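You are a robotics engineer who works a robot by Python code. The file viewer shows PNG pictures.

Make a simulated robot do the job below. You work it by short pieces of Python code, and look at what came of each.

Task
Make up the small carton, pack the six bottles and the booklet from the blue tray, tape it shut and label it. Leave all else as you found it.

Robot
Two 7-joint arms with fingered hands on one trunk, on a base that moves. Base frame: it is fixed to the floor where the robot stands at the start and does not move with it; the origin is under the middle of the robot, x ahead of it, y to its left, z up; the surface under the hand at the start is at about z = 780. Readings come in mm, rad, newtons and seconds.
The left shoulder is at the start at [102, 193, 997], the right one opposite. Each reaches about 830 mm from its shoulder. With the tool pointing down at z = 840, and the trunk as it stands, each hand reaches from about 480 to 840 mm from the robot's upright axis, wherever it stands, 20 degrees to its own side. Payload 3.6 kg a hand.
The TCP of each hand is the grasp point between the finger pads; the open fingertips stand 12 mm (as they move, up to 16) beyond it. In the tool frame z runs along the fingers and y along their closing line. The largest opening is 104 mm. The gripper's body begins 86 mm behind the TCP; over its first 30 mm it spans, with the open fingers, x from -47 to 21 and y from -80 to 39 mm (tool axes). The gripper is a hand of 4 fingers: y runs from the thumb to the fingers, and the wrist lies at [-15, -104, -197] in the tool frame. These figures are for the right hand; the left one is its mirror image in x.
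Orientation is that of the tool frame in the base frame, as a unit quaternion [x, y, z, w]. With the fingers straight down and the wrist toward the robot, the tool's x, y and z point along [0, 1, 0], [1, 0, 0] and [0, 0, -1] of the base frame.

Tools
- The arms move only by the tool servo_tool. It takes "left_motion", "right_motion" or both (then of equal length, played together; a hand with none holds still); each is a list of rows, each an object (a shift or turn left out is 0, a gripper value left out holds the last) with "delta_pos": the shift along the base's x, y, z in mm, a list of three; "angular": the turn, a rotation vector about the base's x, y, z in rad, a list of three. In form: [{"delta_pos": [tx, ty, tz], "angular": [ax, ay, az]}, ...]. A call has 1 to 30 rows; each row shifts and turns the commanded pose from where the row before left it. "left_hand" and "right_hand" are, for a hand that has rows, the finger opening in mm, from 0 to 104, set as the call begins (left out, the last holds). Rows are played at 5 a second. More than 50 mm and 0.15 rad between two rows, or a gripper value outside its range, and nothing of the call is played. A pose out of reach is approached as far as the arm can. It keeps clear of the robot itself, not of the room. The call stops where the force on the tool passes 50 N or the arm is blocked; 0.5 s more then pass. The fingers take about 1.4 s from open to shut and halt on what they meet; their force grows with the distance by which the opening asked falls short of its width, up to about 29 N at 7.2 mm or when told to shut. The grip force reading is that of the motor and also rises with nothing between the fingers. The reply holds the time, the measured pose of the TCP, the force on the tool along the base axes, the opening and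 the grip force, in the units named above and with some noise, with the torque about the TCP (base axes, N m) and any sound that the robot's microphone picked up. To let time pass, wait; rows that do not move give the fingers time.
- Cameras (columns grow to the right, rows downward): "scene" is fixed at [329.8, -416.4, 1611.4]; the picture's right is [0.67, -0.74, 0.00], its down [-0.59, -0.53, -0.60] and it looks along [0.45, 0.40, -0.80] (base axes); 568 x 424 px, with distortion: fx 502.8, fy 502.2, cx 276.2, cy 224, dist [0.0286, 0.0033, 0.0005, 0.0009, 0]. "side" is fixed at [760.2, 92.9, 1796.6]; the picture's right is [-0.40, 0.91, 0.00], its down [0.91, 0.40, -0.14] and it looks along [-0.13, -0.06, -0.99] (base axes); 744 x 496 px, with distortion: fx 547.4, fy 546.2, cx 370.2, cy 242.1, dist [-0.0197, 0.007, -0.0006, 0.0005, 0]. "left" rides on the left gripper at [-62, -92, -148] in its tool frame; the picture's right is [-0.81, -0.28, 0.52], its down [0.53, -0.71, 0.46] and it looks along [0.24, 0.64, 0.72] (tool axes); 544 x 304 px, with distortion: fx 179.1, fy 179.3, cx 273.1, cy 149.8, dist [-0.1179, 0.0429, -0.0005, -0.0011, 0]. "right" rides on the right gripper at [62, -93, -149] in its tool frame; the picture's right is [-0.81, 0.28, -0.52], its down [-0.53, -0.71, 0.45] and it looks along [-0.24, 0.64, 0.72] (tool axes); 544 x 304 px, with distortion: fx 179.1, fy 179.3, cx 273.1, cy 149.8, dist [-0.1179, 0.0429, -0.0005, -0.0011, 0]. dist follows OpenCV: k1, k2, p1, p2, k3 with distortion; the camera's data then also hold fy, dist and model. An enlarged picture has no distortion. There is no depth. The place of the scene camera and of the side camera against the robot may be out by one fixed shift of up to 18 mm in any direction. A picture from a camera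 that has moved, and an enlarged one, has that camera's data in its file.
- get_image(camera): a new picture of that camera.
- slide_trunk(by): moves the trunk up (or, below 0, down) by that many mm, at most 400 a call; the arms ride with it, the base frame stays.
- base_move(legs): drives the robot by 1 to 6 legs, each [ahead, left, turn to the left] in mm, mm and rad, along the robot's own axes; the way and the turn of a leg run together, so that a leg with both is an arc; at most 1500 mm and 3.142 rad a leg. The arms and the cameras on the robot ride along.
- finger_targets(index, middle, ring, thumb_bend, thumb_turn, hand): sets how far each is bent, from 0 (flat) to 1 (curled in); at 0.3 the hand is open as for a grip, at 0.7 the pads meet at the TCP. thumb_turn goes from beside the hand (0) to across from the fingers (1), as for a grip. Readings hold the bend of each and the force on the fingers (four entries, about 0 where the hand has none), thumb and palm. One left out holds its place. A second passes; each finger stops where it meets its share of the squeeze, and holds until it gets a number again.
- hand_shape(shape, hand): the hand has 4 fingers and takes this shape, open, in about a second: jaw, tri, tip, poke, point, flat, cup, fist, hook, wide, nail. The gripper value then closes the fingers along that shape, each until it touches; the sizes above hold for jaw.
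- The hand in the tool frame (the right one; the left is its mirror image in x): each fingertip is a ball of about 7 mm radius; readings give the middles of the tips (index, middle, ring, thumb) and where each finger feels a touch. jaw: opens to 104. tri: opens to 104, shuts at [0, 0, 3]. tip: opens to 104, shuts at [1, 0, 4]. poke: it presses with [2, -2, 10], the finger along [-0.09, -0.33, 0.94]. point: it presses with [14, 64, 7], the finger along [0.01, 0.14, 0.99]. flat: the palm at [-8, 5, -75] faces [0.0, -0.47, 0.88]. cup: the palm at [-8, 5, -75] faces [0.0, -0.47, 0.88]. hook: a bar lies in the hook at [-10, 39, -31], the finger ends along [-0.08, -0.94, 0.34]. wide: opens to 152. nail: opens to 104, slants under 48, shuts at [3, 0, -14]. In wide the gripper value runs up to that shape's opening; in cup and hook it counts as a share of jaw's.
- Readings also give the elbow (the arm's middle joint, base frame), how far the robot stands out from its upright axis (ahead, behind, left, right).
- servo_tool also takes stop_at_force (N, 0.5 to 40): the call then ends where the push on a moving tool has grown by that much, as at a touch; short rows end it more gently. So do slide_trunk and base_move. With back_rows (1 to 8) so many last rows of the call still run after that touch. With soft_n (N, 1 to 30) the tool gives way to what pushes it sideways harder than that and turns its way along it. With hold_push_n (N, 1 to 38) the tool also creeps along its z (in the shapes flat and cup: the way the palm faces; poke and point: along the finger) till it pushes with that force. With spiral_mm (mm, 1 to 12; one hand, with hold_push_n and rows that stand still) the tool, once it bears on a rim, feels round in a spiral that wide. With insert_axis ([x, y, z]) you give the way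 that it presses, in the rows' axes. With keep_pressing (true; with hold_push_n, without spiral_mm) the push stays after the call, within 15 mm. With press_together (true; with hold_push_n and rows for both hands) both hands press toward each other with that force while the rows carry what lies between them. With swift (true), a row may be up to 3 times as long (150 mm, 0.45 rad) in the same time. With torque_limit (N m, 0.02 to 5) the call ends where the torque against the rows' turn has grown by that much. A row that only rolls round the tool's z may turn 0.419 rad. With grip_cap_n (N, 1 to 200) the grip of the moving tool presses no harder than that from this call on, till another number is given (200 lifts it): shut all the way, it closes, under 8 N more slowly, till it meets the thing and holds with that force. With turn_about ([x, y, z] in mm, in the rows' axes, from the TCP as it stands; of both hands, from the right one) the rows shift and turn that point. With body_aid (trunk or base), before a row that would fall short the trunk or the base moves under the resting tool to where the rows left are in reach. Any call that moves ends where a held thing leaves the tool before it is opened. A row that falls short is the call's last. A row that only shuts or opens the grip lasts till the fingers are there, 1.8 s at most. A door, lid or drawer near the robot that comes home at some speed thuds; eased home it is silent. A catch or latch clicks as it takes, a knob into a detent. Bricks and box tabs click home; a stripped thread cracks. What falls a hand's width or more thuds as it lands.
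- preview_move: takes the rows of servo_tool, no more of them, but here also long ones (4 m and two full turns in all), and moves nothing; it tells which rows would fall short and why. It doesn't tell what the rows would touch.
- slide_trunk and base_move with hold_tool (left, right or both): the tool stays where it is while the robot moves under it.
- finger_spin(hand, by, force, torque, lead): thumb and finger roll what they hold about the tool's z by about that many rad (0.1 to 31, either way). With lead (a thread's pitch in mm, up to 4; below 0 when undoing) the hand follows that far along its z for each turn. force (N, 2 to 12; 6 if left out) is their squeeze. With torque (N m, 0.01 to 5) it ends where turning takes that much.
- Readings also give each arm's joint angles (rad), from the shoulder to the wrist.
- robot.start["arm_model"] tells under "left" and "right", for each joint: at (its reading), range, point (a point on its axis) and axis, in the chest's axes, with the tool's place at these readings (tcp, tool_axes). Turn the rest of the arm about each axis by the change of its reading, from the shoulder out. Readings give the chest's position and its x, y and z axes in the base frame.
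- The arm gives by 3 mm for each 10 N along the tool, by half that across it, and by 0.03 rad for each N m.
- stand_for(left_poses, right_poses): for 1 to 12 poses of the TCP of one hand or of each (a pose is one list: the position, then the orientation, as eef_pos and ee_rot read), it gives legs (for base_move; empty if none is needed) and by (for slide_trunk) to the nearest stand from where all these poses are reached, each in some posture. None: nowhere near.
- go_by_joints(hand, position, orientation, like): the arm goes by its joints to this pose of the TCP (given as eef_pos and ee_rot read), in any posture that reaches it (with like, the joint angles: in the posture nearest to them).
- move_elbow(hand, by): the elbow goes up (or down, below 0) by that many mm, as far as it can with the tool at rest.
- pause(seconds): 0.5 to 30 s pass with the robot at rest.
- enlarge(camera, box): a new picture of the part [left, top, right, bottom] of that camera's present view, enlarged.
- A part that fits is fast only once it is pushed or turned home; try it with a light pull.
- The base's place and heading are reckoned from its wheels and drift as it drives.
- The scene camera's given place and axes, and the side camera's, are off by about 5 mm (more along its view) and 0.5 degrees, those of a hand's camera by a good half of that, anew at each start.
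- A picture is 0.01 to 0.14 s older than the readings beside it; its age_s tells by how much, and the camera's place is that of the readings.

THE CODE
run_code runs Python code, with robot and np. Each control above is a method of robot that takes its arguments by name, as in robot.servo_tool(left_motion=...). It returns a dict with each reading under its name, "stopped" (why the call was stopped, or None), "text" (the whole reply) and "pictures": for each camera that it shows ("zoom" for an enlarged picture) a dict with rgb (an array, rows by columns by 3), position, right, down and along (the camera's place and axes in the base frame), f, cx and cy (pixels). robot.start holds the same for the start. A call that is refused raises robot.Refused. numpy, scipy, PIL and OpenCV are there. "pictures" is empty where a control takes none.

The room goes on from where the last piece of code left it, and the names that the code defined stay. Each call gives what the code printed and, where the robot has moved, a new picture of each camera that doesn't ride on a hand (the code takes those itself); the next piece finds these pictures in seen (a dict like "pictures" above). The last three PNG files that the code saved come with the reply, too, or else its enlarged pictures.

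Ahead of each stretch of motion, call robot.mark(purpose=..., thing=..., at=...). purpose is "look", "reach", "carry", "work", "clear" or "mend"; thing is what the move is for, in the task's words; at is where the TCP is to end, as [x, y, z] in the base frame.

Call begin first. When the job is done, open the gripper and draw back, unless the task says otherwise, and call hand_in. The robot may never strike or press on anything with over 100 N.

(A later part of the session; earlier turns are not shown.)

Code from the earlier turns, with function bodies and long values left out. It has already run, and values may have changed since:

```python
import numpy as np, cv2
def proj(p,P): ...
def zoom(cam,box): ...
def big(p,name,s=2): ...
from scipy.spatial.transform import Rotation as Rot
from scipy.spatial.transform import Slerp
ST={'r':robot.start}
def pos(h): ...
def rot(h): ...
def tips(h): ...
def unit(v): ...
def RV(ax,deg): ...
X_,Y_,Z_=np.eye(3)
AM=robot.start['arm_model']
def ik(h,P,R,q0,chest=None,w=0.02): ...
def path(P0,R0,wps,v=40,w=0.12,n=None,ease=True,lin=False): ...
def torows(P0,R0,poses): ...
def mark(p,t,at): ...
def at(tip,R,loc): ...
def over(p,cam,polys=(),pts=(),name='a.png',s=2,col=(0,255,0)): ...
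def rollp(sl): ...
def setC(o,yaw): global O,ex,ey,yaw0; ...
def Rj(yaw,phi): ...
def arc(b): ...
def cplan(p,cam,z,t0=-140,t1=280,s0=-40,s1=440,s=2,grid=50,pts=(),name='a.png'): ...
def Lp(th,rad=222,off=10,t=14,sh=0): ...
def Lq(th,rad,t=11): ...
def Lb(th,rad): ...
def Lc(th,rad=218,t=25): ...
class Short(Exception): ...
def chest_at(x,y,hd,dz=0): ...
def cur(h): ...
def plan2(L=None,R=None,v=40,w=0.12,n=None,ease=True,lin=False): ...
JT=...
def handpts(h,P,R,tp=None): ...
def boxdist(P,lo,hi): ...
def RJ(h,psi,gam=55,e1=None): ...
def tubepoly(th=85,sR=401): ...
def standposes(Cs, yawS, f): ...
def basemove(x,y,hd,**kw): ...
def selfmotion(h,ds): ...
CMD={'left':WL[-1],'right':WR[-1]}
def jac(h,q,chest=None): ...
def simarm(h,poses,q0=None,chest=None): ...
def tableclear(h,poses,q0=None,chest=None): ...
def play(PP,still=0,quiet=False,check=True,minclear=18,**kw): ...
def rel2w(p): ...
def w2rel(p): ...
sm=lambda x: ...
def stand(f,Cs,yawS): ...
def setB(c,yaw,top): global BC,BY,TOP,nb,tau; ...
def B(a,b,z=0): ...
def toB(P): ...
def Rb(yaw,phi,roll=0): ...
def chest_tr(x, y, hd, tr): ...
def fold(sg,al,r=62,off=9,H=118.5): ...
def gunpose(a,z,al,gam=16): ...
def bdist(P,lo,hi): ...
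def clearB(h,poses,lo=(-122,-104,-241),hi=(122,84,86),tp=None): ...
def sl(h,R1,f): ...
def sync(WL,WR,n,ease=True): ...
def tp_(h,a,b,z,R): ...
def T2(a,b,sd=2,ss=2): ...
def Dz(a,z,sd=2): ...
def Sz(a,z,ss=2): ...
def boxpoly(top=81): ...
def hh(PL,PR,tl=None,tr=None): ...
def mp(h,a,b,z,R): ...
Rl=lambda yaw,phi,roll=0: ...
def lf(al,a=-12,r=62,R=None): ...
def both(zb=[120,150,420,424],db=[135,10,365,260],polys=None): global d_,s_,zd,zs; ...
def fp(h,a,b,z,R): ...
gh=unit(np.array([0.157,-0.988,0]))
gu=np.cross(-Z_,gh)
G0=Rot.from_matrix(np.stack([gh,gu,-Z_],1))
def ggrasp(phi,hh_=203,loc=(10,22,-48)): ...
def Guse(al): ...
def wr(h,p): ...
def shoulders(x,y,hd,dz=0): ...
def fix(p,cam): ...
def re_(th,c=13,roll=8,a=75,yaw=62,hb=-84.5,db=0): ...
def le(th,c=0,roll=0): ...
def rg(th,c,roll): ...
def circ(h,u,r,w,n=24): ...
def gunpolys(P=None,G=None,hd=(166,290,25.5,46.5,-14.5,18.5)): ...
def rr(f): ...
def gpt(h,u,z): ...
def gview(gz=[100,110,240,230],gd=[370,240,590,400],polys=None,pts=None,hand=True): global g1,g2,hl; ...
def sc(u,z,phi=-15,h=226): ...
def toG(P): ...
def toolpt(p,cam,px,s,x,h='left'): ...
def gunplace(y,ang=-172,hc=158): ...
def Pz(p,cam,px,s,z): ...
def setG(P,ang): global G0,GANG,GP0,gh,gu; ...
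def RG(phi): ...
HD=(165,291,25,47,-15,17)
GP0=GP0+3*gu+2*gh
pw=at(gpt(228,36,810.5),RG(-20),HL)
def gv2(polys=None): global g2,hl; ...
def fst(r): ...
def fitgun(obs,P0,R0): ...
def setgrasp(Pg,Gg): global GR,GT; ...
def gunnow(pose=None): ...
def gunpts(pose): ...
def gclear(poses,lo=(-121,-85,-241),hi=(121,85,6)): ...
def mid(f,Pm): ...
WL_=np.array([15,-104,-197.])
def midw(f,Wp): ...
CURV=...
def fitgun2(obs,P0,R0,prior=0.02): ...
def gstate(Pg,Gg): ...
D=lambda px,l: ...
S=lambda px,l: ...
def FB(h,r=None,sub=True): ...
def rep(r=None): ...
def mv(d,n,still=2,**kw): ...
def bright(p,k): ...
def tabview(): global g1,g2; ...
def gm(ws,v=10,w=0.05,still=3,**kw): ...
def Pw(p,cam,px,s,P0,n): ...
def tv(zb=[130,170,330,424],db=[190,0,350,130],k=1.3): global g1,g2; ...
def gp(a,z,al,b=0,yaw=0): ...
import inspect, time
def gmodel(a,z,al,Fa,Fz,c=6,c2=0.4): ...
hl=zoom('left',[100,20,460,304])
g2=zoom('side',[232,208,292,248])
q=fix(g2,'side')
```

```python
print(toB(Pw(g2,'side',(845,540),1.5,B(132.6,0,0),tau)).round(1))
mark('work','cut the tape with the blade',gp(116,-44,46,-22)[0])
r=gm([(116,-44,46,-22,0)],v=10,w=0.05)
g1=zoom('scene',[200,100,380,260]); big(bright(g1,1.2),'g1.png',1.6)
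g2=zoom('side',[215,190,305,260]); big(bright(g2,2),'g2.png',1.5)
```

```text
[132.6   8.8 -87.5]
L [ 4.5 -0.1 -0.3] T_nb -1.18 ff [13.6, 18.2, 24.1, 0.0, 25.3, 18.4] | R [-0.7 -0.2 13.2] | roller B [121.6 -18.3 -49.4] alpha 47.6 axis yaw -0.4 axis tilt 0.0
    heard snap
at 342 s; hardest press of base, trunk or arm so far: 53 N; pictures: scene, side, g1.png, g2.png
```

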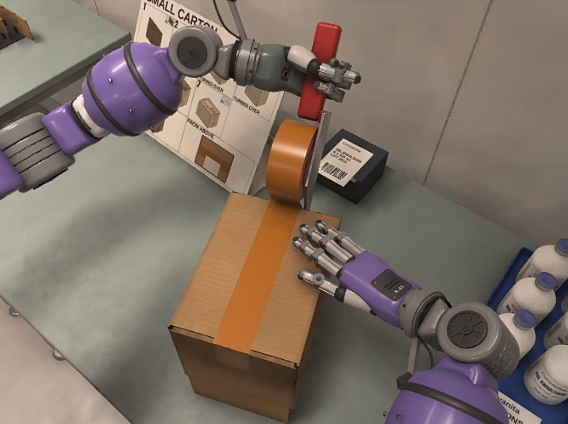

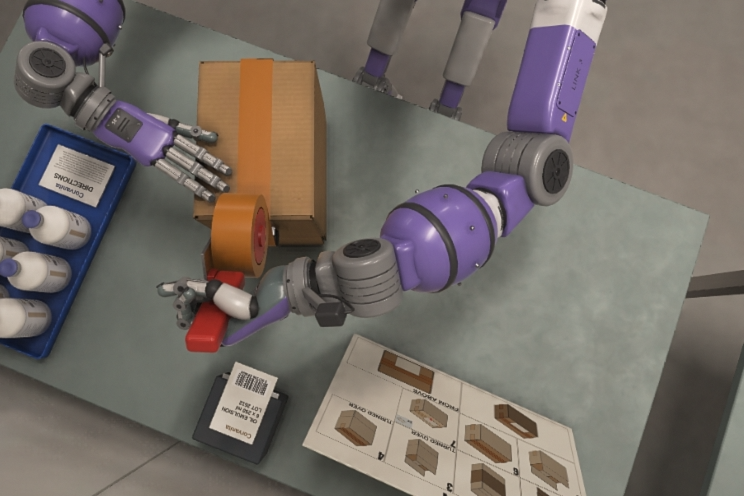

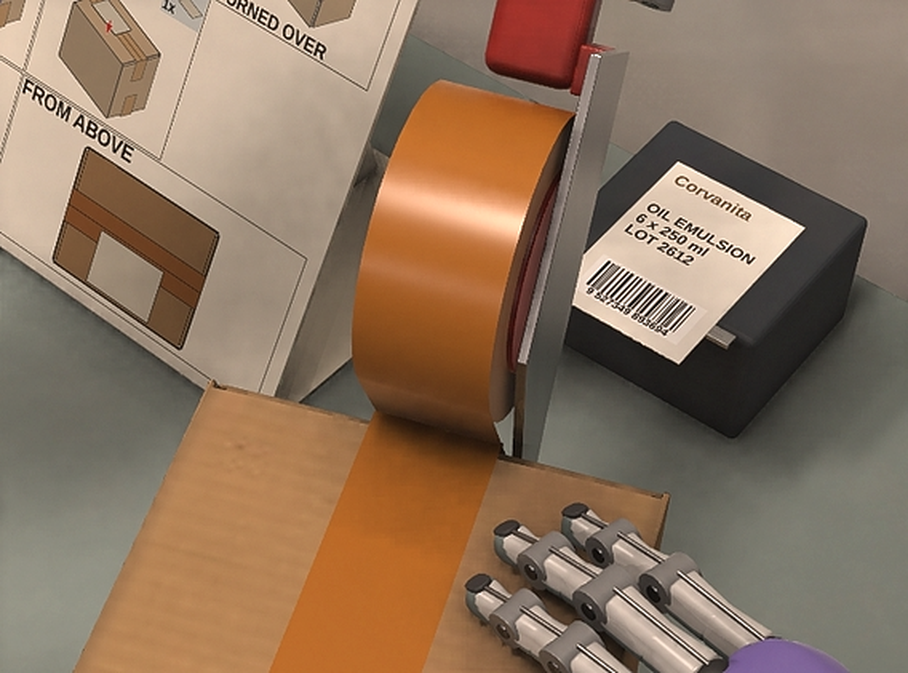

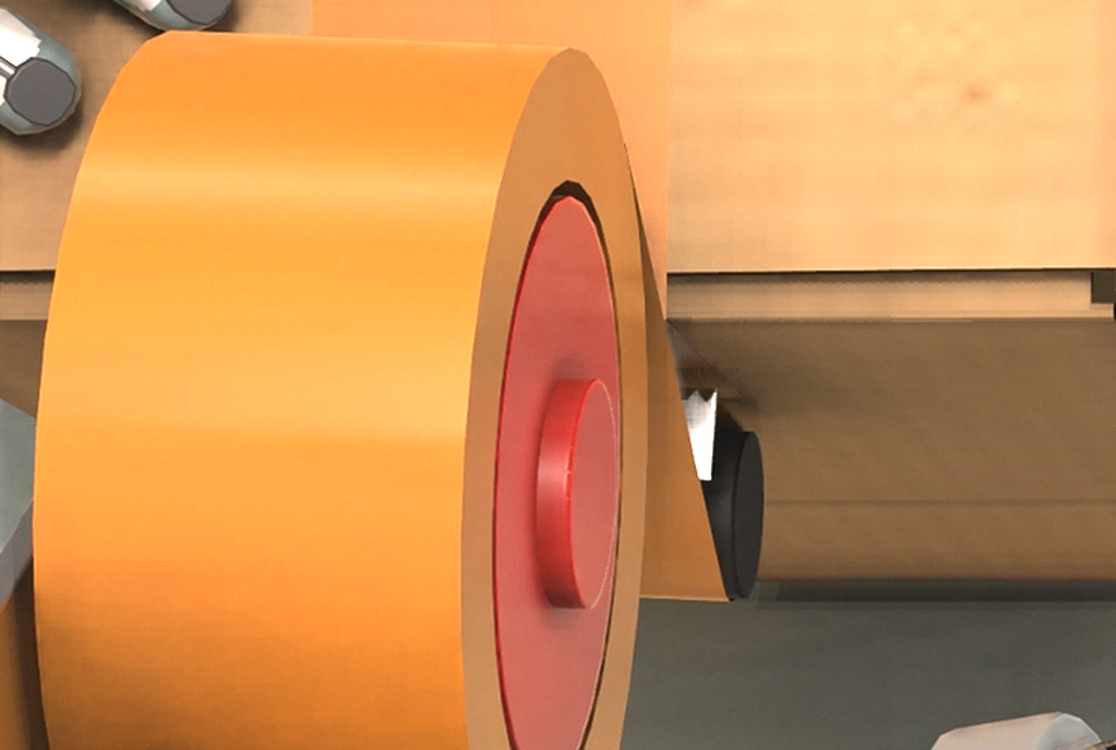

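```python
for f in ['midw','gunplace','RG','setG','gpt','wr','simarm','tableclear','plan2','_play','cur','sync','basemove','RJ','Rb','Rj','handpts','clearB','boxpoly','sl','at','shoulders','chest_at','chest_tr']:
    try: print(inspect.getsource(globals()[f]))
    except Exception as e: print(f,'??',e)
print(GP0,gh,gu,GT,GR.as_quat(),HD)
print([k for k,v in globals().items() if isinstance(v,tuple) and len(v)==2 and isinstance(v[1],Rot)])
```

```text
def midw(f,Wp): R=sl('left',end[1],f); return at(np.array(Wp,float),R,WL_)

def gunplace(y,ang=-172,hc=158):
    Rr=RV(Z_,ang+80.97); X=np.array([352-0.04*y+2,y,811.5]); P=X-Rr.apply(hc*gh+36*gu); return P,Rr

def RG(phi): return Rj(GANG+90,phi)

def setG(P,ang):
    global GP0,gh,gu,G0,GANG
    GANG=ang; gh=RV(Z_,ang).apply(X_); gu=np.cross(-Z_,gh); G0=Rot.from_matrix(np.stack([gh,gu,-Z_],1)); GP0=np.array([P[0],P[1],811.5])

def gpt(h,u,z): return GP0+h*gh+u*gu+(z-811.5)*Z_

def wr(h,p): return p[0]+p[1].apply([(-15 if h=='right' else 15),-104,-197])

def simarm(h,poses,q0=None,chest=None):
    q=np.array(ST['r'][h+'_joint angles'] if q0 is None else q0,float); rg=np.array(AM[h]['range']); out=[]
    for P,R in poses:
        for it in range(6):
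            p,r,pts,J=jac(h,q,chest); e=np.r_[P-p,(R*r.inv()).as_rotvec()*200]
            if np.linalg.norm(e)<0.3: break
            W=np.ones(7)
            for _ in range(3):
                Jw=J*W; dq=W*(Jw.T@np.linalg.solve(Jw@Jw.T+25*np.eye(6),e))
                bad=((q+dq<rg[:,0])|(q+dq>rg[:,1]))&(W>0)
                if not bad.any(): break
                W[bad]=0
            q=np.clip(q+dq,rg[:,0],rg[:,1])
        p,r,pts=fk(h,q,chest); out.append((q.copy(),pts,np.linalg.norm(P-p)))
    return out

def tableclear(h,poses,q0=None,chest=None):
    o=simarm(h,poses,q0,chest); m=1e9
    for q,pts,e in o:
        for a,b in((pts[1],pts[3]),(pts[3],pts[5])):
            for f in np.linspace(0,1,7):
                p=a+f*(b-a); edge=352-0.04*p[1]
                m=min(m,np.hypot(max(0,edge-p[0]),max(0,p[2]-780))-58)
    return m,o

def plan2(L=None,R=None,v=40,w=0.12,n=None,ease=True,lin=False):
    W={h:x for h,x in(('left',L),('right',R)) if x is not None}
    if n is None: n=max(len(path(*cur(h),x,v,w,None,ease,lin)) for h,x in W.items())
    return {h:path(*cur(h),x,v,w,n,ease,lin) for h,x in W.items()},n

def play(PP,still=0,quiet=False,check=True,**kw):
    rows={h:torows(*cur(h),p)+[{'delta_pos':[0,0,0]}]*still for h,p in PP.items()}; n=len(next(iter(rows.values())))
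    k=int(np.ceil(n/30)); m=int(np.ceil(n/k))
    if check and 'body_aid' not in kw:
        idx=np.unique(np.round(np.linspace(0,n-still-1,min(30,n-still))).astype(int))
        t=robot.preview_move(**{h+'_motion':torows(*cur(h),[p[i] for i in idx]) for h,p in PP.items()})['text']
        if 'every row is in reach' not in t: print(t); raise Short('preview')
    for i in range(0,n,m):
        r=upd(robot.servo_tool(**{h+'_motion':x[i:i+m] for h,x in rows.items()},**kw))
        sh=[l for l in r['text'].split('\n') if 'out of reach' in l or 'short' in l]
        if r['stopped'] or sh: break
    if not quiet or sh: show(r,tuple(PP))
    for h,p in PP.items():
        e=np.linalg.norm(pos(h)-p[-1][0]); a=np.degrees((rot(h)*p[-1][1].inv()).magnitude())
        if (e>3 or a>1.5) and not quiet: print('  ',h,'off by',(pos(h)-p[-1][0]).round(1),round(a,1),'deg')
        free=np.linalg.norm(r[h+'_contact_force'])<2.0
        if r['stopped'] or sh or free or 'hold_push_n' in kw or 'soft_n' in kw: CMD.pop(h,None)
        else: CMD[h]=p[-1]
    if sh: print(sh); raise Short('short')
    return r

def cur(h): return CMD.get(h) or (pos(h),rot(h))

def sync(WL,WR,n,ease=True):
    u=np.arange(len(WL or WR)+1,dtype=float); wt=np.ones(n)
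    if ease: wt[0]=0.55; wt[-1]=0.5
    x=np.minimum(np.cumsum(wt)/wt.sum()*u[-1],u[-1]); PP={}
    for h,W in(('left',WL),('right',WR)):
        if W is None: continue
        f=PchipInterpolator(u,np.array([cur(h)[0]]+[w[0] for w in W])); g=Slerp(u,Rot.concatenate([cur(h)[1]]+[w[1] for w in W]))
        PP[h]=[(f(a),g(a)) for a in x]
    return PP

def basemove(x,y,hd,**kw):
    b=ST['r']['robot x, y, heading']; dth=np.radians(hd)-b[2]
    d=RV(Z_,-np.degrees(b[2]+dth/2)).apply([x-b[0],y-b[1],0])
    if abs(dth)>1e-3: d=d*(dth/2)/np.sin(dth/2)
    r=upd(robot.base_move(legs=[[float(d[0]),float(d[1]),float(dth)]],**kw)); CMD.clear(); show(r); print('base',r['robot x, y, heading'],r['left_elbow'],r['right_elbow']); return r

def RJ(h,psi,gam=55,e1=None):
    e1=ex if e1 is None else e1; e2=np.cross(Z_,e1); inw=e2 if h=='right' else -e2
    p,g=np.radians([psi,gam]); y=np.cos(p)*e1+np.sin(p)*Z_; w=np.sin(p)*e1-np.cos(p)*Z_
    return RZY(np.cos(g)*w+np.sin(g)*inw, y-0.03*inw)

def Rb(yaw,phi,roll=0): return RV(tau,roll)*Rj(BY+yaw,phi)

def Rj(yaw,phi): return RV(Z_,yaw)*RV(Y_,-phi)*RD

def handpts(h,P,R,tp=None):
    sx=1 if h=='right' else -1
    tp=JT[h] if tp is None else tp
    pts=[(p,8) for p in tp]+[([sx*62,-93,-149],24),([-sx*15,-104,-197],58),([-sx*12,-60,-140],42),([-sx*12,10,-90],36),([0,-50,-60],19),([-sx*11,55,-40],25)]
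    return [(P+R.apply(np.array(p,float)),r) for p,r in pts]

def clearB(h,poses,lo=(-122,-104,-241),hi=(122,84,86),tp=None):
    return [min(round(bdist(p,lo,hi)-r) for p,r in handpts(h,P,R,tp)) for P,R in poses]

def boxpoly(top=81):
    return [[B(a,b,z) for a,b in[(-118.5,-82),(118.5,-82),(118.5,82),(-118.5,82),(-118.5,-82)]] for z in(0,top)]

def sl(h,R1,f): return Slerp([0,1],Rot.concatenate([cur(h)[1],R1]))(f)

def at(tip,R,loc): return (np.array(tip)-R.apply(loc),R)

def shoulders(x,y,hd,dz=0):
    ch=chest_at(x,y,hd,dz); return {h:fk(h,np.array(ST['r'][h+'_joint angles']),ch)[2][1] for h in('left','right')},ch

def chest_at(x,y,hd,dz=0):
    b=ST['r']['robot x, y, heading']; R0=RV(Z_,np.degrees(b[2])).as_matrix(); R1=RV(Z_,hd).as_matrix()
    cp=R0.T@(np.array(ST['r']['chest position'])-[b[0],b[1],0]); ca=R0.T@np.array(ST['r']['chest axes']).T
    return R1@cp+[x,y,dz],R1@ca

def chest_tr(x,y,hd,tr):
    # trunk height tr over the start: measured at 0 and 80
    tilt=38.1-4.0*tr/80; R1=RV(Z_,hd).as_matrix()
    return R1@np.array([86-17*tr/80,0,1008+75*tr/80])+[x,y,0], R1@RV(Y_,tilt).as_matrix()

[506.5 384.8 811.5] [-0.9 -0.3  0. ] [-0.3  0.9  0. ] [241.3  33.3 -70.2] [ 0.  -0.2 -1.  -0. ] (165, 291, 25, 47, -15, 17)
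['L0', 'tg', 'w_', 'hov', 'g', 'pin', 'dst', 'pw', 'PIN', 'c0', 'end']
at 342 s; hardest press of base, trunk or arm so far: 53 N; pictures: none, as the robot has not moved
```

```python
for k in ['pw','pin','PIN','dst','end','c0','hov']:
    P,R=globals()[k]; print(k,P.round(1),R.as_quat().round(3), 'toG',toG(P).round(1))
print('now',pos('left'),rot('left').as_quat().round(3),wr('left',cur('left')).round(),ST['r']['left_joint angles'])
print(GANG, (RG(-20)*GR*G0.inv()).as_rotvec()*57.3, toG(pw[0]+pw[1].apply(GT)))
print(WL_)
```

```text
pw [272.4 366.2 758.2] [ 1.   0.2 -0.  -0.2] toG [228.   56.1 758.2]
pin [707.8 217.7 807. ] [ 0.6  0.8 -0.  -0. ] toG [-138.4 -222.1  807. ]
PIN [706.9 218.4 803.8] [ 0.7  0.8 -0.  -0. ] toG [-137.8 -221.1  803.8]
dst [299.4 355.2 803.8] [ 1.   0.1 -0.  -0. ] toG [205.8  37.2 803.8]
end [ 467.8 -264.2 1212.2] [-0.4 -0.5  0.6 -0.4] toG [ 241.2 -603.8 1212.2]
c0 [706.9 218.4 818.8] [ 0.7  0.8 -0.  -0. ] toG [-137.8 -221.1  818.8]
hov [697.1 179.5 886.5] [ 0.6  0.7 -0.1 -0.1] toG [-116.3 -254.9  886.5]
now [ 827.9 -132.3 1193.1] [-0.2 -0.6  0.7 -0.4] [ 726.   63. 1195.] [1.794, 0.246, -0.764, 1.14, 1.543, -0.737, 1.728]
-161.63025547324239 [-5.3 -0.4  1.8] [-13.3   0.8 812.8]
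[  15. -104. -197.]
at 342 s; hardest press of base, trunk or arm so far: 53 N; pictures: none, as the robot has not moved
```

```python
for h in('left','right'): print(np.array(AM[h]['tool_axes'])@np.array(AM[h]['axis'][6]))
GC=B(1.5,-10,0)
def flippose(h,th,psi0,gam,dg=65,lift=None,yaw=None,ctr=None,half=84.5+5):
    yaw=BY if yaw is None else yaw; e1=RV(Z_,yaw).apply(X_); e2=np.cross(Z_,e1); out=e2 if h=='left' else -e2
    c=np.array(GC if ctr is None else ctr,float)
    z=lift
    R=RJ(h,psi0-th,gam,e1); tp=JT[h].mean(0)*0+np.array([0,0,3.])
    return at(np.array([c[0],c[1],z])+out*half,R,tp)
def zprof(th,dg,cl=15):
    t=np.radians(th); low=max((245.5-dg)*np.cos(t),-dg*np.cos(t))+120*abs(np.sin(t))
    return 780+low
res=[]
for gam in (55,70,85):
  for psi0 in (60,75,90,105):
    dg=70; ths=np.linspace(0,180,19)
    zs_=np.maximum([zprof(t,dg)+(20 if 0<t<180 else 0) for t in ths],np.interp(ths,[0,30,120,180],[0,1010,990,0]))
    line=f'{gam} {psi0} '
    for h in('left','right'):
        poses=[flippose(h,t,psi0,gam,lift=z) for t,z in zip(ths,zs_)]
        best=None
        for q0 in ([1.4,0.6,-0.6,1.4,1.5,-1.2,0],[1.2,0.4,0,1.6,0,-1,0],[1.2,0.4,0,1.6,-1.5,1,0],[1.4,0.6,-0.6,1.4,1.5,-1.2,2],[1.4,0.6,-0.6,1.4,1.5,-1.2,-2]):
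            q,e,a,pts=ik(h,*poses[0],np.array(q0,float))
            if e>2 or a>1: continue
            m,o=tableclear(h,poses,q); err=max(x[2] for x in o)
            c=(err>2,-m)
            if best is None or c<best[0]: best=(c,m,err,o[0][0].round(1),o[-1][0].round(1))
        line+=f'| {h} '+(f'clr {best[1]:.0f} err {best[2]:.0f} {best[3][3:]} -> {best[4][3:]}' if best else 'none')
    print(line)
```

```text
[ 0.  -0.6 -0.8]
[0.  0.6 0.8]
55 60 | left clr 40 err 37 [ 2.3 -0.2 -0.   0.4] -> [ 1.4  1.7 -1.6  2.1]| right clr 79 err 110 [ 1.4 -0.5  1.1  1.9] -> [ 0.4 -0.4  1.9  2.9]
55 75 | left clr 37 err 74 [ 2.1  2.1 -0.4 -2.1] -> [ 2.4  2.8  1.8 -0.9]| right clr 43 err 60 [1.3 0.2 1.3 1.3] -> [ 0.  -0.3  2.   2.9]
55 90 | left clr 13 err 59 [ 2.   2.2 -0.8 -2.3] -> [ 2.3  2.7  1.9 -1.2]| right clr 13 err 44 [1.1 0.2 1.5 1.1] -> [ 0.2 -0.4  1.9  3. ]
55 105 | left clr -10 err 47 [ 1.9  2.2 -1.  -2.5] -> [ 2.3  2.8  1.8 -1.3]| right clr -11 err 30 [ 0.8 -0.   1.8  1.1] -> [ 0.2 -0.2  1.9  3. ]
70 60 | left clr 47 err 61 [ 2.2  2.  -0.2 -1.5] -> [ 1.7  2.8 -0.6  1.8]| right clr 55 err 38 [ 1.1  2.1 -1.7 -0.9] -> [ 0.5  2.8 -2.   1.1]
70 75 | left clr 27 err 20 [ 2.1  2.  -0.7 -1.7] -> [ 1.8  0.9 -2.   2.1]| right clr 31 err 15 [ 0.9  2.2 -1.9 -1.1] -> [ 0.2  2.7 -2.   0.8]
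70 90 | left clr 12 err 18 [2.  0.1 0.5 0.2] -> [ 2.   0.7 -2.   1.9]| right clr 13 err 64 [0.7 0.2 1.9 1.3] -> [0.  0.  2.  2.9]
70 105 | left clr 2 err 14 [1.9 0.1 0.7 0.1] -> [ 2.1  0.5 -1.9  1.6]| right none
85 60 | left clr 24 err 11 [2.  0.3 0.4 0.6] -> [ 1.9  0.9 -2.   2.5]| right clr 28 err 14 [ 0.7  2.1 -2.  -0.9] -> [ 0.4  2.4 -2.   1.3]
85 75 | left clr 17 err 8 [1.9 0.3 0.5 0.5] -> [ 2.   0.6 -2.   2.1]| right none
85 90 | left clr 13 err 12 [1.9 0.2 0.7 0.4] -> [ 2.1  0.5 -1.8  2. ]| right none
85 105 | left clr 16 err 5 [1.8 0.1 0.8 0.3] -> [ 2.2  0.5 -1.6  1.7]| right none
at 342 s; hardest press of base, trunk or arm so far: 53 N; pictures: none, as the robot has not moved
```

```python
# flat gun pose in hand
Rpark=G0*GR.inv(); Ppark=GP0-Rpark.apply(GT)
print(Ppark.round(1),toG(Ppark).round(1),wr('left',(Ppark,Rpark)).round(),np.degrees((Rpark*pw[1].inv()).as_rotvec()).round(1))
a1=gp(150,-32,46,-20)
R0_=a1[1]; Rh=Slerp([0,1],Rot.concatenate([pw[1],Rpark]))(0.5); hovp=(pw[0]+[5,0,45],Rh)
S_=Slerp([0,1],Rot.concatenate([R0_,Rh])); print(np.degrees((Rh*R0_.inv()).magnitude()))
def mw(f,W): return at(np.array(W,float),S_(f),WL_)
WP=[a1,mw(0.10,(715,170,1250)),mw(0.35,(560,330,1220)),mw(0.7,(370,470,1090)),hovp]
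p=path(*cur('left'),WP,40,0.1)
print(len(p))
def cardd(P):
    # distance in front of the card plane
    n=unit(np.array([-(1054-780),0,149.])); return ((P-np.array([790,82,780]))@n).min()
m,o=tableclear('left',p); print('table',m)
for x,c,oo in zip(p,gclear(p,lo=(-121,-95,-241),hi=(122,75,6)),o):
    print(gunnow(x)[0].round(),x[0].round(),c,'card',round(cardd(gunpts(x))),'wr',round(np.linalg.norm(wr('left',x)-[178,148,1147])),oo[1][3].round(),round(oo[2],1))
idx=np.unique(np.round(np.linspace(0,len(p)-1,30)).astype(int))
print(robot.preview_move(left_motion=torows(*cur('left'),[p[i] for i in idx]))['text'])
```

```text
[259.1 374.  757.2] [238.2  67.7 757.2] [266. 387. 980.] [ 5.3  0.4 -1.8]
149.91729454277103
31
table 193.4557926595924
[ 721. -126.  983.] [ 850. -128. 1201.] (3, 191) card 127 wr 576 [ 502.  182. 1091.] 0.0
[732. -89. 994.] [ 853. -103. 1216.] (26, 201) card 128 wr 586 [ 504.  186. 1108.] 0.0
[ 716.  -46. 1001.] [ 826.  -76. 1228.] (27, 208) card 150 wr 571 [ 498.  216. 1104.] 0.1
[ 698.   -6. 1005.] [ 795.  -52. 1235.] (23, 211) card 169 wr 553 [ 488.  245. 1098.] 0.0
[ 681.   35. 1003.] [ 765.  -26. 1234.] (42, 208) card 183 wr 538 [ 477.  271. 1092.] 0.0
[665.  74. 997.] [ 733.   -3. 1229.] (81, 201) card 195 wr 521 [ 463.  295. 1085.] 0.0
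[648. 109. 988.] [ 701.   19. 1219.] (113, 191) card 206 wr 504 [ 447.  317. 1076.] 0.0
[633. 142. 977.] [ 669.   39. 1206.] (141, 180) card 216 wr 487 [ 429.  337. 1068.] 0.0
[617. 173. 966.] [ 638.   59. 1192.] (165, 168) card 225 wr 470 [ 409.  357. 1060.] 0.0
[604. 203. 955.] [ 607.   79. 1176.] (187, 155) card 232 wr 454 [ 387.  375. 1054.] 0.0
[591. 233. 944.] [ 577.   99. 1159.] (207, 143) card 239 wr 441 [ 363.  391. 1051.] 0.0
[581. 263. 935.] [ 548.  121. 1143.] (231, 133) card 244 wr 429 [ 337.  407. 1051.] 0.0
[572. 293. 926.] [ 521.  145. 1125.] (257, 123) card 247 wr 420 [ 310.  421. 1054.] 0.0
[563. 322. 916.] [ 496.  169. 1106.] (284, 112) card 251 wr 412 [ 279.  434. 1061.] 0.0
[555. 349. 906.] [ 471.  192. 1086.] (312, 100) card 253 wr 406 [ 247.  443. 1070.] 0.0
[546. 375. 895.] [ 447.  216. 1066.] (340, 88) card 255 wr 401 [ 223.  445. 1063.] 0.0
[538. 400. 884.] [ 423.  240. 1044.] (369, 76) card 257 wr 398 [ 209.  437. 1036.] 0.1
[530. 423. 873.] [ 401.  264. 1021.] (396, 64) card 258 wr 395 [ 194.  428. 1013.] 0.0
[523. 445. 862.] [378. 287. 997.] (422, 53) card 259 wr 394 [180. 418. 995.] 0.0
[517. 464. 851.] [357. 309. 972.] (447, 41) card 258 wr 392 [ 149.  420. 1005.] 0.0
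[514. 478. 842.] [337. 328. 947.] (469, 32) card 257 wr 390 [ 124.  418. 1012.] 0.0
[513. 483. 837.] [322. 342. 924.] (482, 26) card 253 wr 384 [ 106.  413. 1012.] 0.0
[518. 480. 836.] [313. 348. 905.] (486, 24) card 249 wr 375 [  96.  405. 1004.] 0.0
[522. 473. 837.] [305. 352. 889.] (488, 25) card 245 wr 364 [ 85. 397. 997.] 0.0
[525. 464. 839.] [298. 356. 873.] (489, 27) card 242 wr 352 [ 74. 387. 990.] 0.0
[527. 453. 841.] [292. 359. 858.] (489, 29) card 241 wr 340 [ 62. 377. 985.] 0.0
[527. 441. 844.] [286. 362. 844.] (485, 32) card 241 wr 328 [ 49. 367. 980.] 0.0
[527. 426. 848.] [282. 364. 831.] (472, 36) card 242 wr 317 [ 36. 355. 977.] 0.0
[526. 410. 852.] [279. 365. 819.] (458, 40) card 243 wr 305 [ 24. 343. 974.] 0.0
[525. 392. 856.] [278. 366. 808.] (442, 43) card 245 wr 295 [ 12. 330. 973.] 0.0
[524. 383. 858.] [277. 366. 803.] (435, 44) card 246 wr 290 [  6. 325. 972.] 0.2
every row is in reach
left fingertips at the last pose, as now bent (base frame): [[268.0, 369.0, 833.0], [288.0, 359.0, 845.0], [302.0, 364.0, 851.0], [282.0, 366.0, 801.0]]
at 342 s; hardest press of base, trunk or arm so far: 53 N; pictures: scene, side
```

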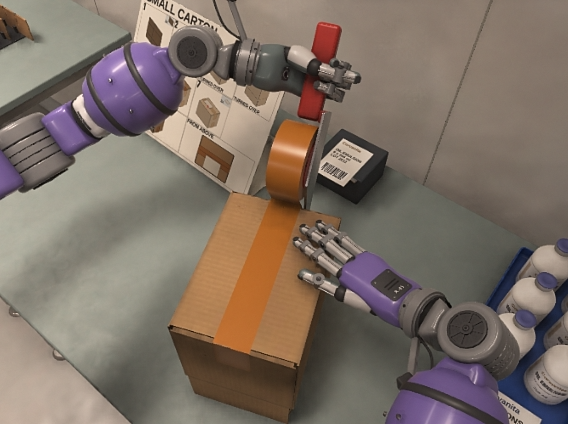

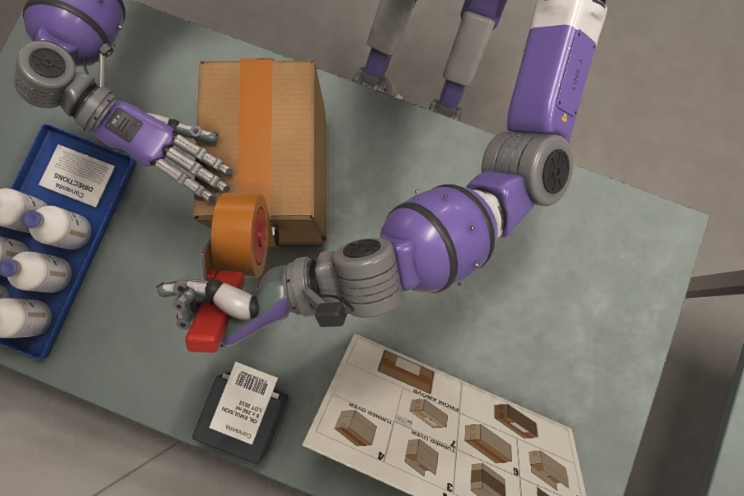

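```python
def mr(f,P): return at(np.array(P,float),S_(f),GT)
Pr=gunnow(hovp)[0]
WP=[a1,mr(0.10,(728,10,1010)),mr(0.38,(650,200,1000)),mr(0.75,(555,345,930)),hovp]
p=path(*cur('left'),WP,42,0.11)
m,o=tableclear('left',p); print(len(p),'table',m)
for x,c,oo in zip(p,gclear(p,lo=(-121,-95,-241),hi=(122,75,6)),o):
    print(gunnow(x)[0].round(),x[0].round(),c,'wr',wr('left',x).round(),round(np.linalg.norm(wr('left',x)-[178,148,1147])),oo[1][3].round(),round(oo[2],1))
print(robot.preview_move(left_motion=torows(*cur('left'),p[:30]))['text'])
```

```text
27 table 193.22998706115155
[ 722. -126.  983.] [ 850. -128. 1201.] (4, 191) wr [ 746.   70. 1201.] 576 [ 502.  181. 1092.] 0.0
[736. -85. 995.] [ 856. -101. 1218.] (31, 203) wr [ 761.  101. 1220.] 590 [ 505.  183. 1113.] 0.1
[ 733.  -33. 1006.] [ 839.  -67. 1233.] (46, 213) wr [ 758.  140. 1242.] 588 [ 502.  204. 1122.] 0.0
[ 728.   15. 1010.] [ 818.  -39. 1240.] (57, 215) wr [ 751.  173. 1256.] 584 [ 498.  224. 1125.] 0.0
[ 721.   51. 1007.] [ 793.  -21. 1239.] (72, 212) wr [ 741.  194. 1262.] 576 [ 492.  242. 1121.] 0.0
[ 710.   83. 1004.] [ 764.   -7. 1235.] (91, 208) wr [ 725.  211. 1268.] 563 [ 484.  261. 1115.] 0.0
[ 697.  111. 1002.] [ 730.    6. 1230.] (112, 204) wr [ 705.  224. 1273.] 547 [ 475.  281. 1107.] 0.0
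[ 683.  137. 1000.] [ 695.   17. 1223.] (135, 201) wr [ 682.  234. 1277.] 528 [ 463.  299. 1099.] 0.0
[669. 160. 999.] [ 659.   29. 1216.] (152, 198) wr [ 659.  243. 1281.] 508 [ 451.  317. 1093.] 0.0
[657. 183. 999.] [ 625.   42. 1207.] (166, 197) wr [ 636.  251. 1284.] 489 [ 439.  333. 1088.] 0.0
[ 648.  206. 1000.] [ 594.   57. 1198.] (183, 197) wr [ 615.  261. 1287.] 472 [ 426.  347. 1085.] 0.0
[637. 228. 999.] [ 562.   73. 1185.] (201, 194) wr [ 591.  270. 1286.] 453 [ 410.  363. 1081.] 0.0
[626. 249. 994.] [ 529.   90. 1167.] (217, 188) wr [ 566.  279. 1280.] 431 [ 389.  380. 1075.] 0.0
[614. 266. 988.] [ 498.  106. 1147.] (232, 180) wr [ 541.  286. 1271.] 408 [ 364.  397. 1070.] 0.0
[602. 282. 980.] [ 468.  123. 1124.] (249, 171) wr [ 516.  294. 1260.] 385 [ 335.  413. 1068.] 0.0
[591. 296. 971.] [ 439.  140. 1100.] (266, 162) wr [ 490.  300. 1247.] 362 [ 300.  429. 1071.] 0.0
[580. 309. 962.] [ 412.  157. 1075.] (285, 151) wr [ 466.  307. 1232.] 339 [ 259.  444. 1083.] 0.0
[570. 321. 952.] [ 387.  175. 1049.] (306, 141) wr [ 441.  313. 1215.] 318 [ 227.  447. 1073.] 0.0
[562. 332. 942.] [ 364.  195. 1021.] (328, 131) wr [ 418.  320. 1198.] 300 [ 214.  433. 1026.] 0.1
[556. 342. 933.] [345. 215. 993.] (349, 121) wr [ 397.  327. 1179.] 285 [196. 417. 991.] 0.0
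[553. 350. 925.] [330. 237. 966.] (369, 113) wr [ 379.  334. 1161.] 274 [156. 415. 994.] 0.0
[549. 358. 916.] [317. 258. 938.] (389, 104) wr [ 360.  342. 1141.] 266 [118. 408. 996.] 0.0
[544. 364. 906.] [304. 281. 909.] (407, 94) wr [ 342.  351. 1118.] 262 [ 92. 386. 976.] 0.0
[538. 370. 894.] [294. 305. 880.] (416, 82) wr [ 323.  361. 1094.] 263 [ 62. 366. 969.] 0.0
[532. 376. 880.] [285. 330. 849.] (424, 69) wr [ 306.  372. 1067.] 270 [ 38. 343. 961.] 0.0
[527. 381. 865.] [279. 355. 817.] (432, 52) wr [ 290.  384. 1039.] 283 [ 19. 323. 958.] 0.1
[524. 383. 858.] [277. 366. 803.] (435, 44) wr [ 283.  389. 1025.] 290 [ 12. 316. 958.] 0.0
every row is in reach
left fingertips at the last pose, as now bent (base frame): [[268.0, 368.0, 833.0], [287.0, 359.0, 845.0], [302.0, 363.0, 850.0], [281.0, 366.0, 801.0]]
at 342 s; hardest press of base, trunk or arm so far: 53 N; pictures: scene, side
```

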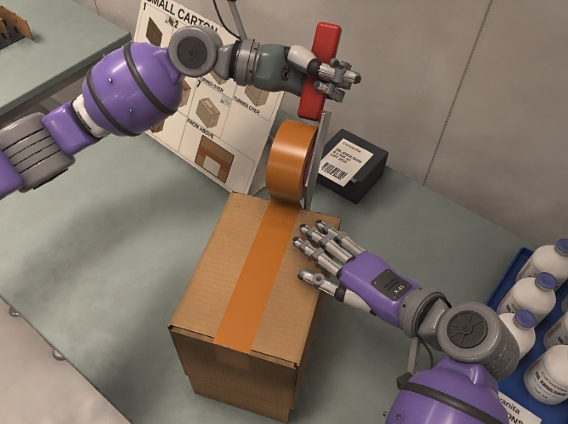

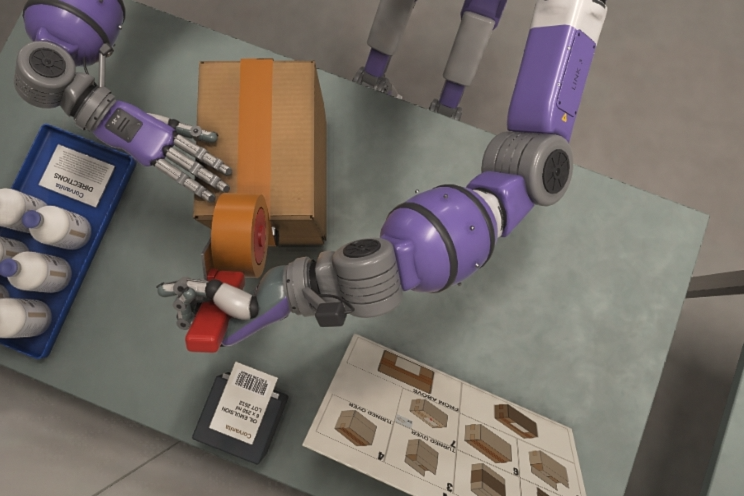

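```python
WP=[a1,mr(0.10,(722,10,1008)),mr(0.38,(650,205,1000)),mr(0.75,(555,365,925)),hovp]
p=path(*cur('left'),WP,40,0.105)
mark('carry','tape gun to the table edge',hovp[0])
r=play({'left':p},still=2); CMD['left']=p[-1]; rep()
g1=zoom('side',[200,20,360,260]); big(bright(g1,1.6),'g1.png',1.2)
g2=zoom('side',[500,60,700,260]); hl=zoom('left',[170,60,400,304]); pl=gunpolys(*gunnow(),HD)
over(g2,'side',pl,[],name='g2.png',s=1.6); over(hl,'left',pl,tips('left'),name='hl.png',s=2)
```

```text
t 348.3 stopped: None
l pos [277.9 368.5 802. ] F [ 0.3  0.3 -4.6] T [-0.1, 0.41, -0.03] gap 18.9 grip 41.4 ff [18.8, 19.5, 18.4, 0.0, 17.8, 9.0]
   left_mean force [-0.12, 0.22, -4.19]
   left_touch [[-7.2, 20.7, -50.6], [7.7, -4.9, -42.1], [30.9, 21.4, -50.0], [-4.9, -12.7, -70.3]]
   right_mean force [0.69, 0.1, 13.7]
   right_touch [[11.8, 93.9, -19.8], [-10.6, 104.1, -15.8], [-32.7, 95.0, -19.8], None]
L [-0.   0.2  0. ] T_nb 0.42 ff [18.8, 19.5, 18.4, 0.0, 17.8, 9.0] | R [ 0.7 -0.2 13.7] | roller B [ 165.7  521.5 -167. ] alpha 178.8 axis yaw -1.4 axis tilt -87.4
at 348 s; hardest press of base, trunk or arm so far: 53 N; pictures: scene, side, g1.png, g2.png, hl.png
```

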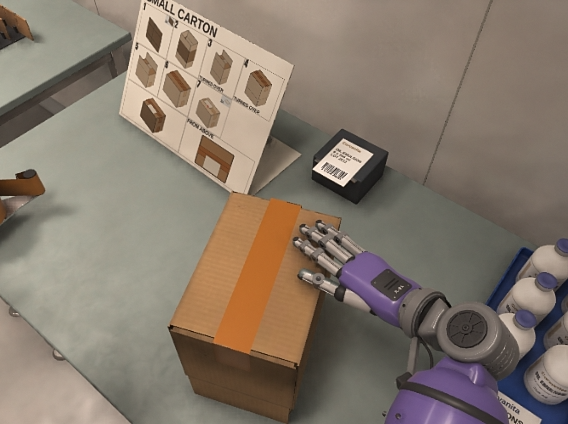

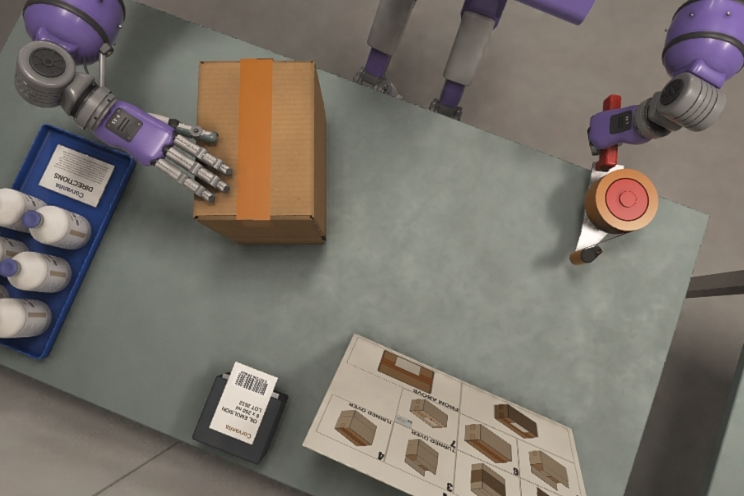

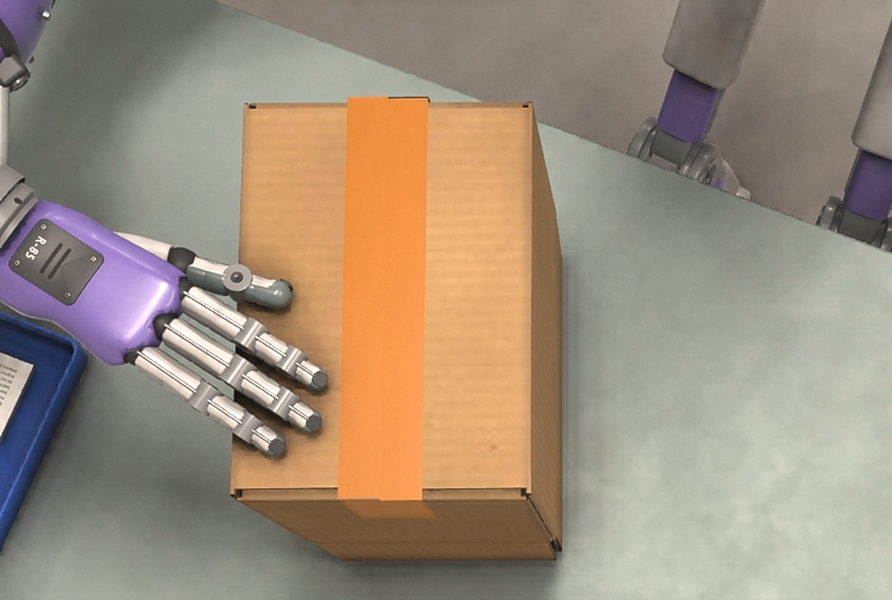

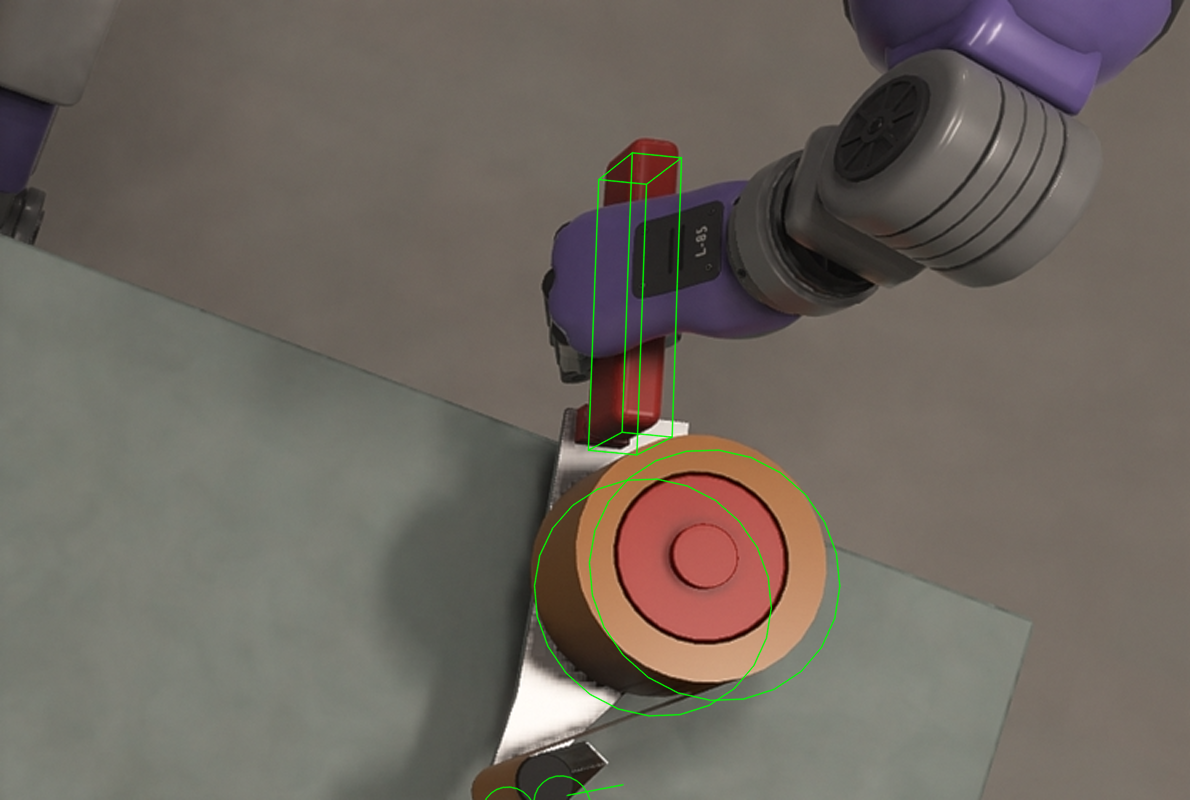

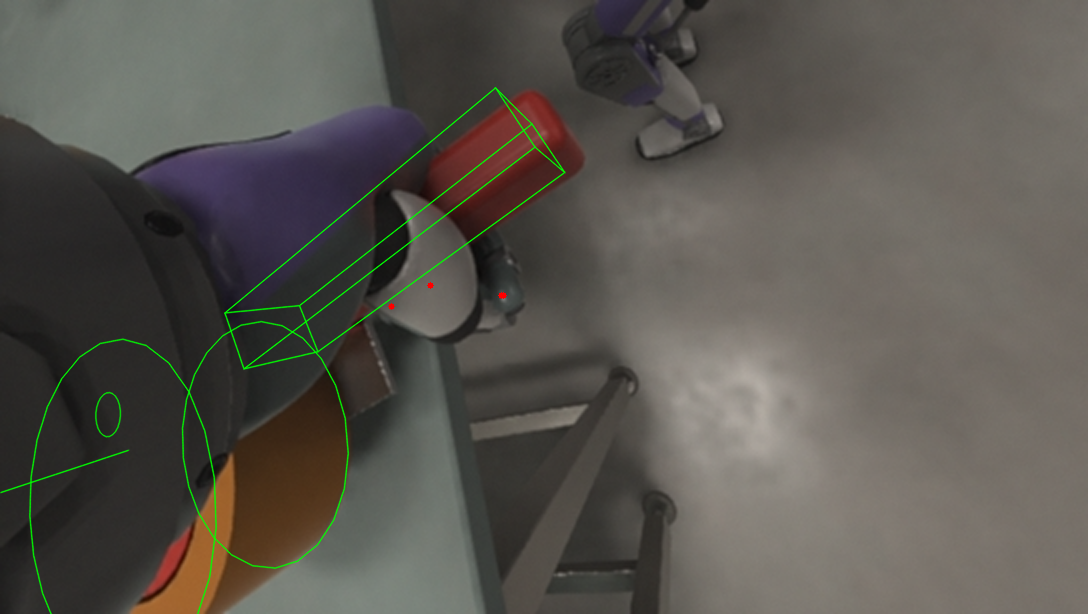

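```python
g1=zoom('scene',[0,150,90,240]); big(bright(g1,1.4),'g1.png',1.5)
g2=zoom('side',[540,80,700,280]); big(bright(g2,1.1),'g2.png',1.6)
print(CURV.keys()); print(g1['rgb'].shape,g2['rgb'].shape)
```

```text
dict_keys(['rollL', 'rollR', 'rolL', 'rolR'])
(421, 568, 3) (500, 744, 3)
at 348 s; hardest press of base, trunk or arm so far: 53 N; pictures: g1.png, g2.png
```

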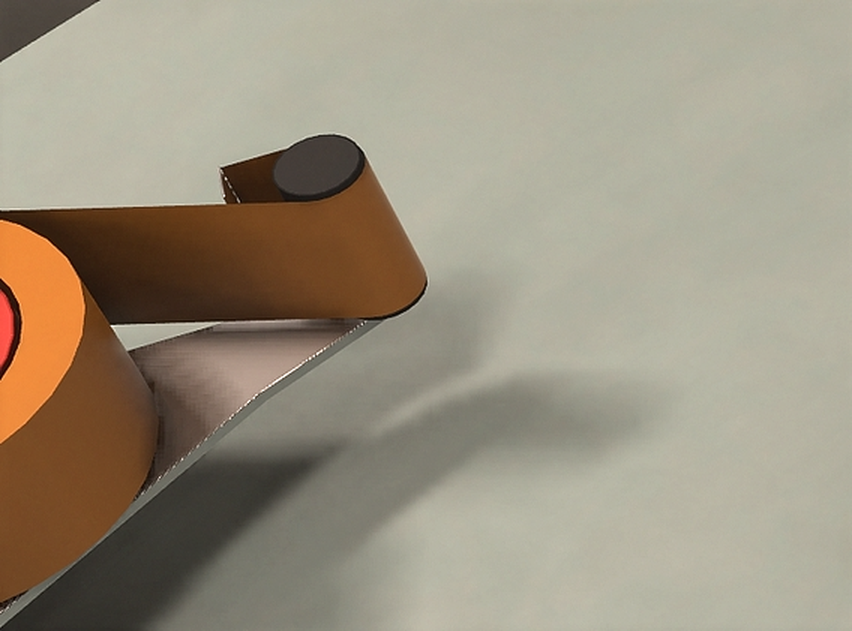

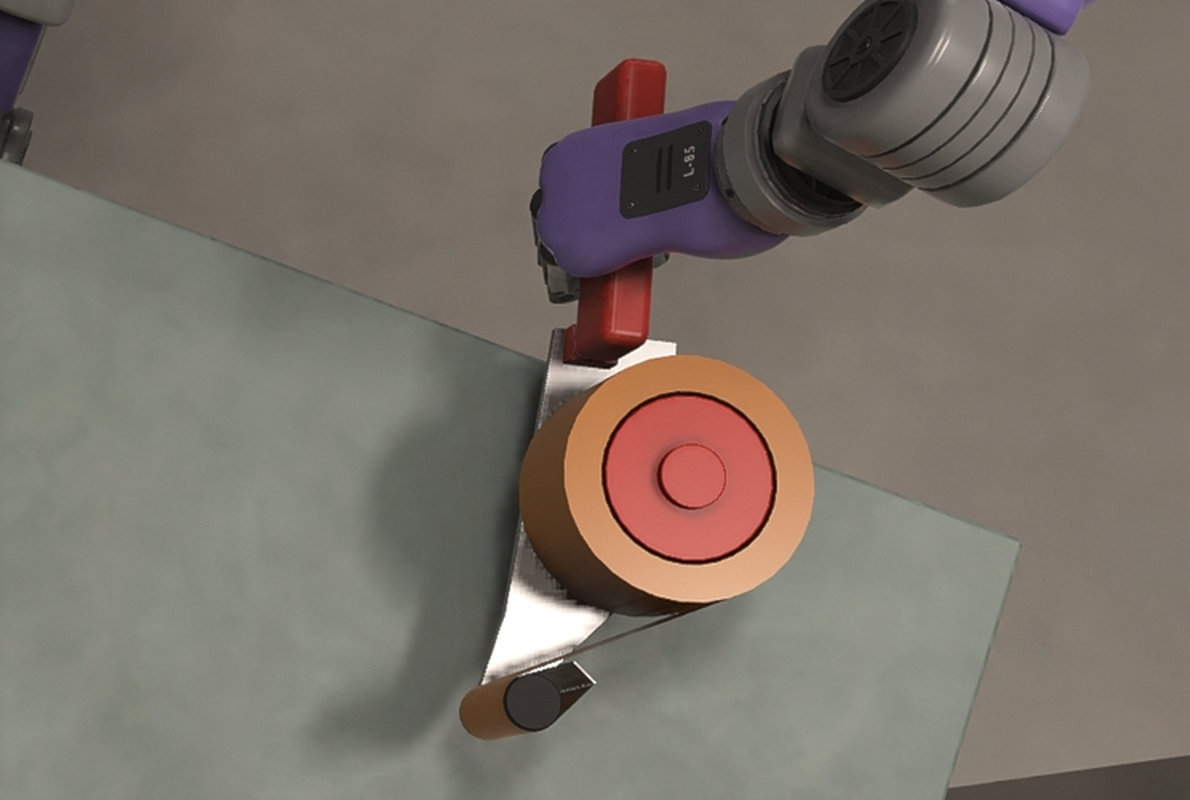

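```python
obs=[(g1,'scene',1.5,(319,166),(0,0,-26.5)),(g2,'side',1.6,(533,702),(0,0,-26.5)),(g2,'side',1.6,(690,478),(103.5,61.2,-26.5)),
     (g1,'scene',1.5,(221,168),(10.6,25.6,-25)),(g2,'side',1.6,(595,682),(10.6,25.6,-25)),(g2,'side',1.6,(647,61),(290,36,-15)),(g2,'side',1.6,(629,340),(166,36,-15)),(g1,'scene',1.5,(385,288),(0,0,26.5))]
Pg,Gg=fitgun2(obs,*gunnow())
print(Pg.round(1),np.degrees((Gg*G0.inv()).as_rotvec()).round(1))
gt=rot('left').inv().apply(Pg-pos('left')); gr=rot('left').inv()*Gg
print(gt.round(1),np.degrees((gr*GR.inv()).as_rotvec()).round(1))
Rq=G0*gr.inv(); Pq=GP0-Rq.apply(gt); print(Pq.round(1),pw[0].round(1),np.degrees((Rq*pw[1].inv()).as_rotvec()).round(1))
pl=gunpolys(Pg,Gg,HD); over(g2,'side',pl,name='g2.png',s=1.6); over(hl,'left',pl,tips('left'),name='hl.png',s=2)
print(ST['r']['left_bend'],ST['r']['left_fingertips'])
```

```text
res mm [ 0.9  0.2  0.7 -0.3  1.8 -1.   1.1 -0.4  0.5  0.5 -0.8  1.2  0.7 -2.2  1.1  0.7]
[518.3 377.3 851.9] [ 1.2  0.6 -0.9]
[232.4  38.2 -70. ] [3.6 1.4 1. ]
[266.8 371.3 759.2] [272.4 366.2 758.2] [ 1.6  0.2 -0.3]
[0.86, 0.92, 0.92, 0.79, 1.0] [[-8.3, -14.9, -27.7], [9.9, -6.4, -45.0], [24.3, -9.3, -50.2], [3.8, 2.4, -2.1]]
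at 348 s; hardest press of base, trunk or arm so far: 53 N; pictures: g2.png, hl.png
```

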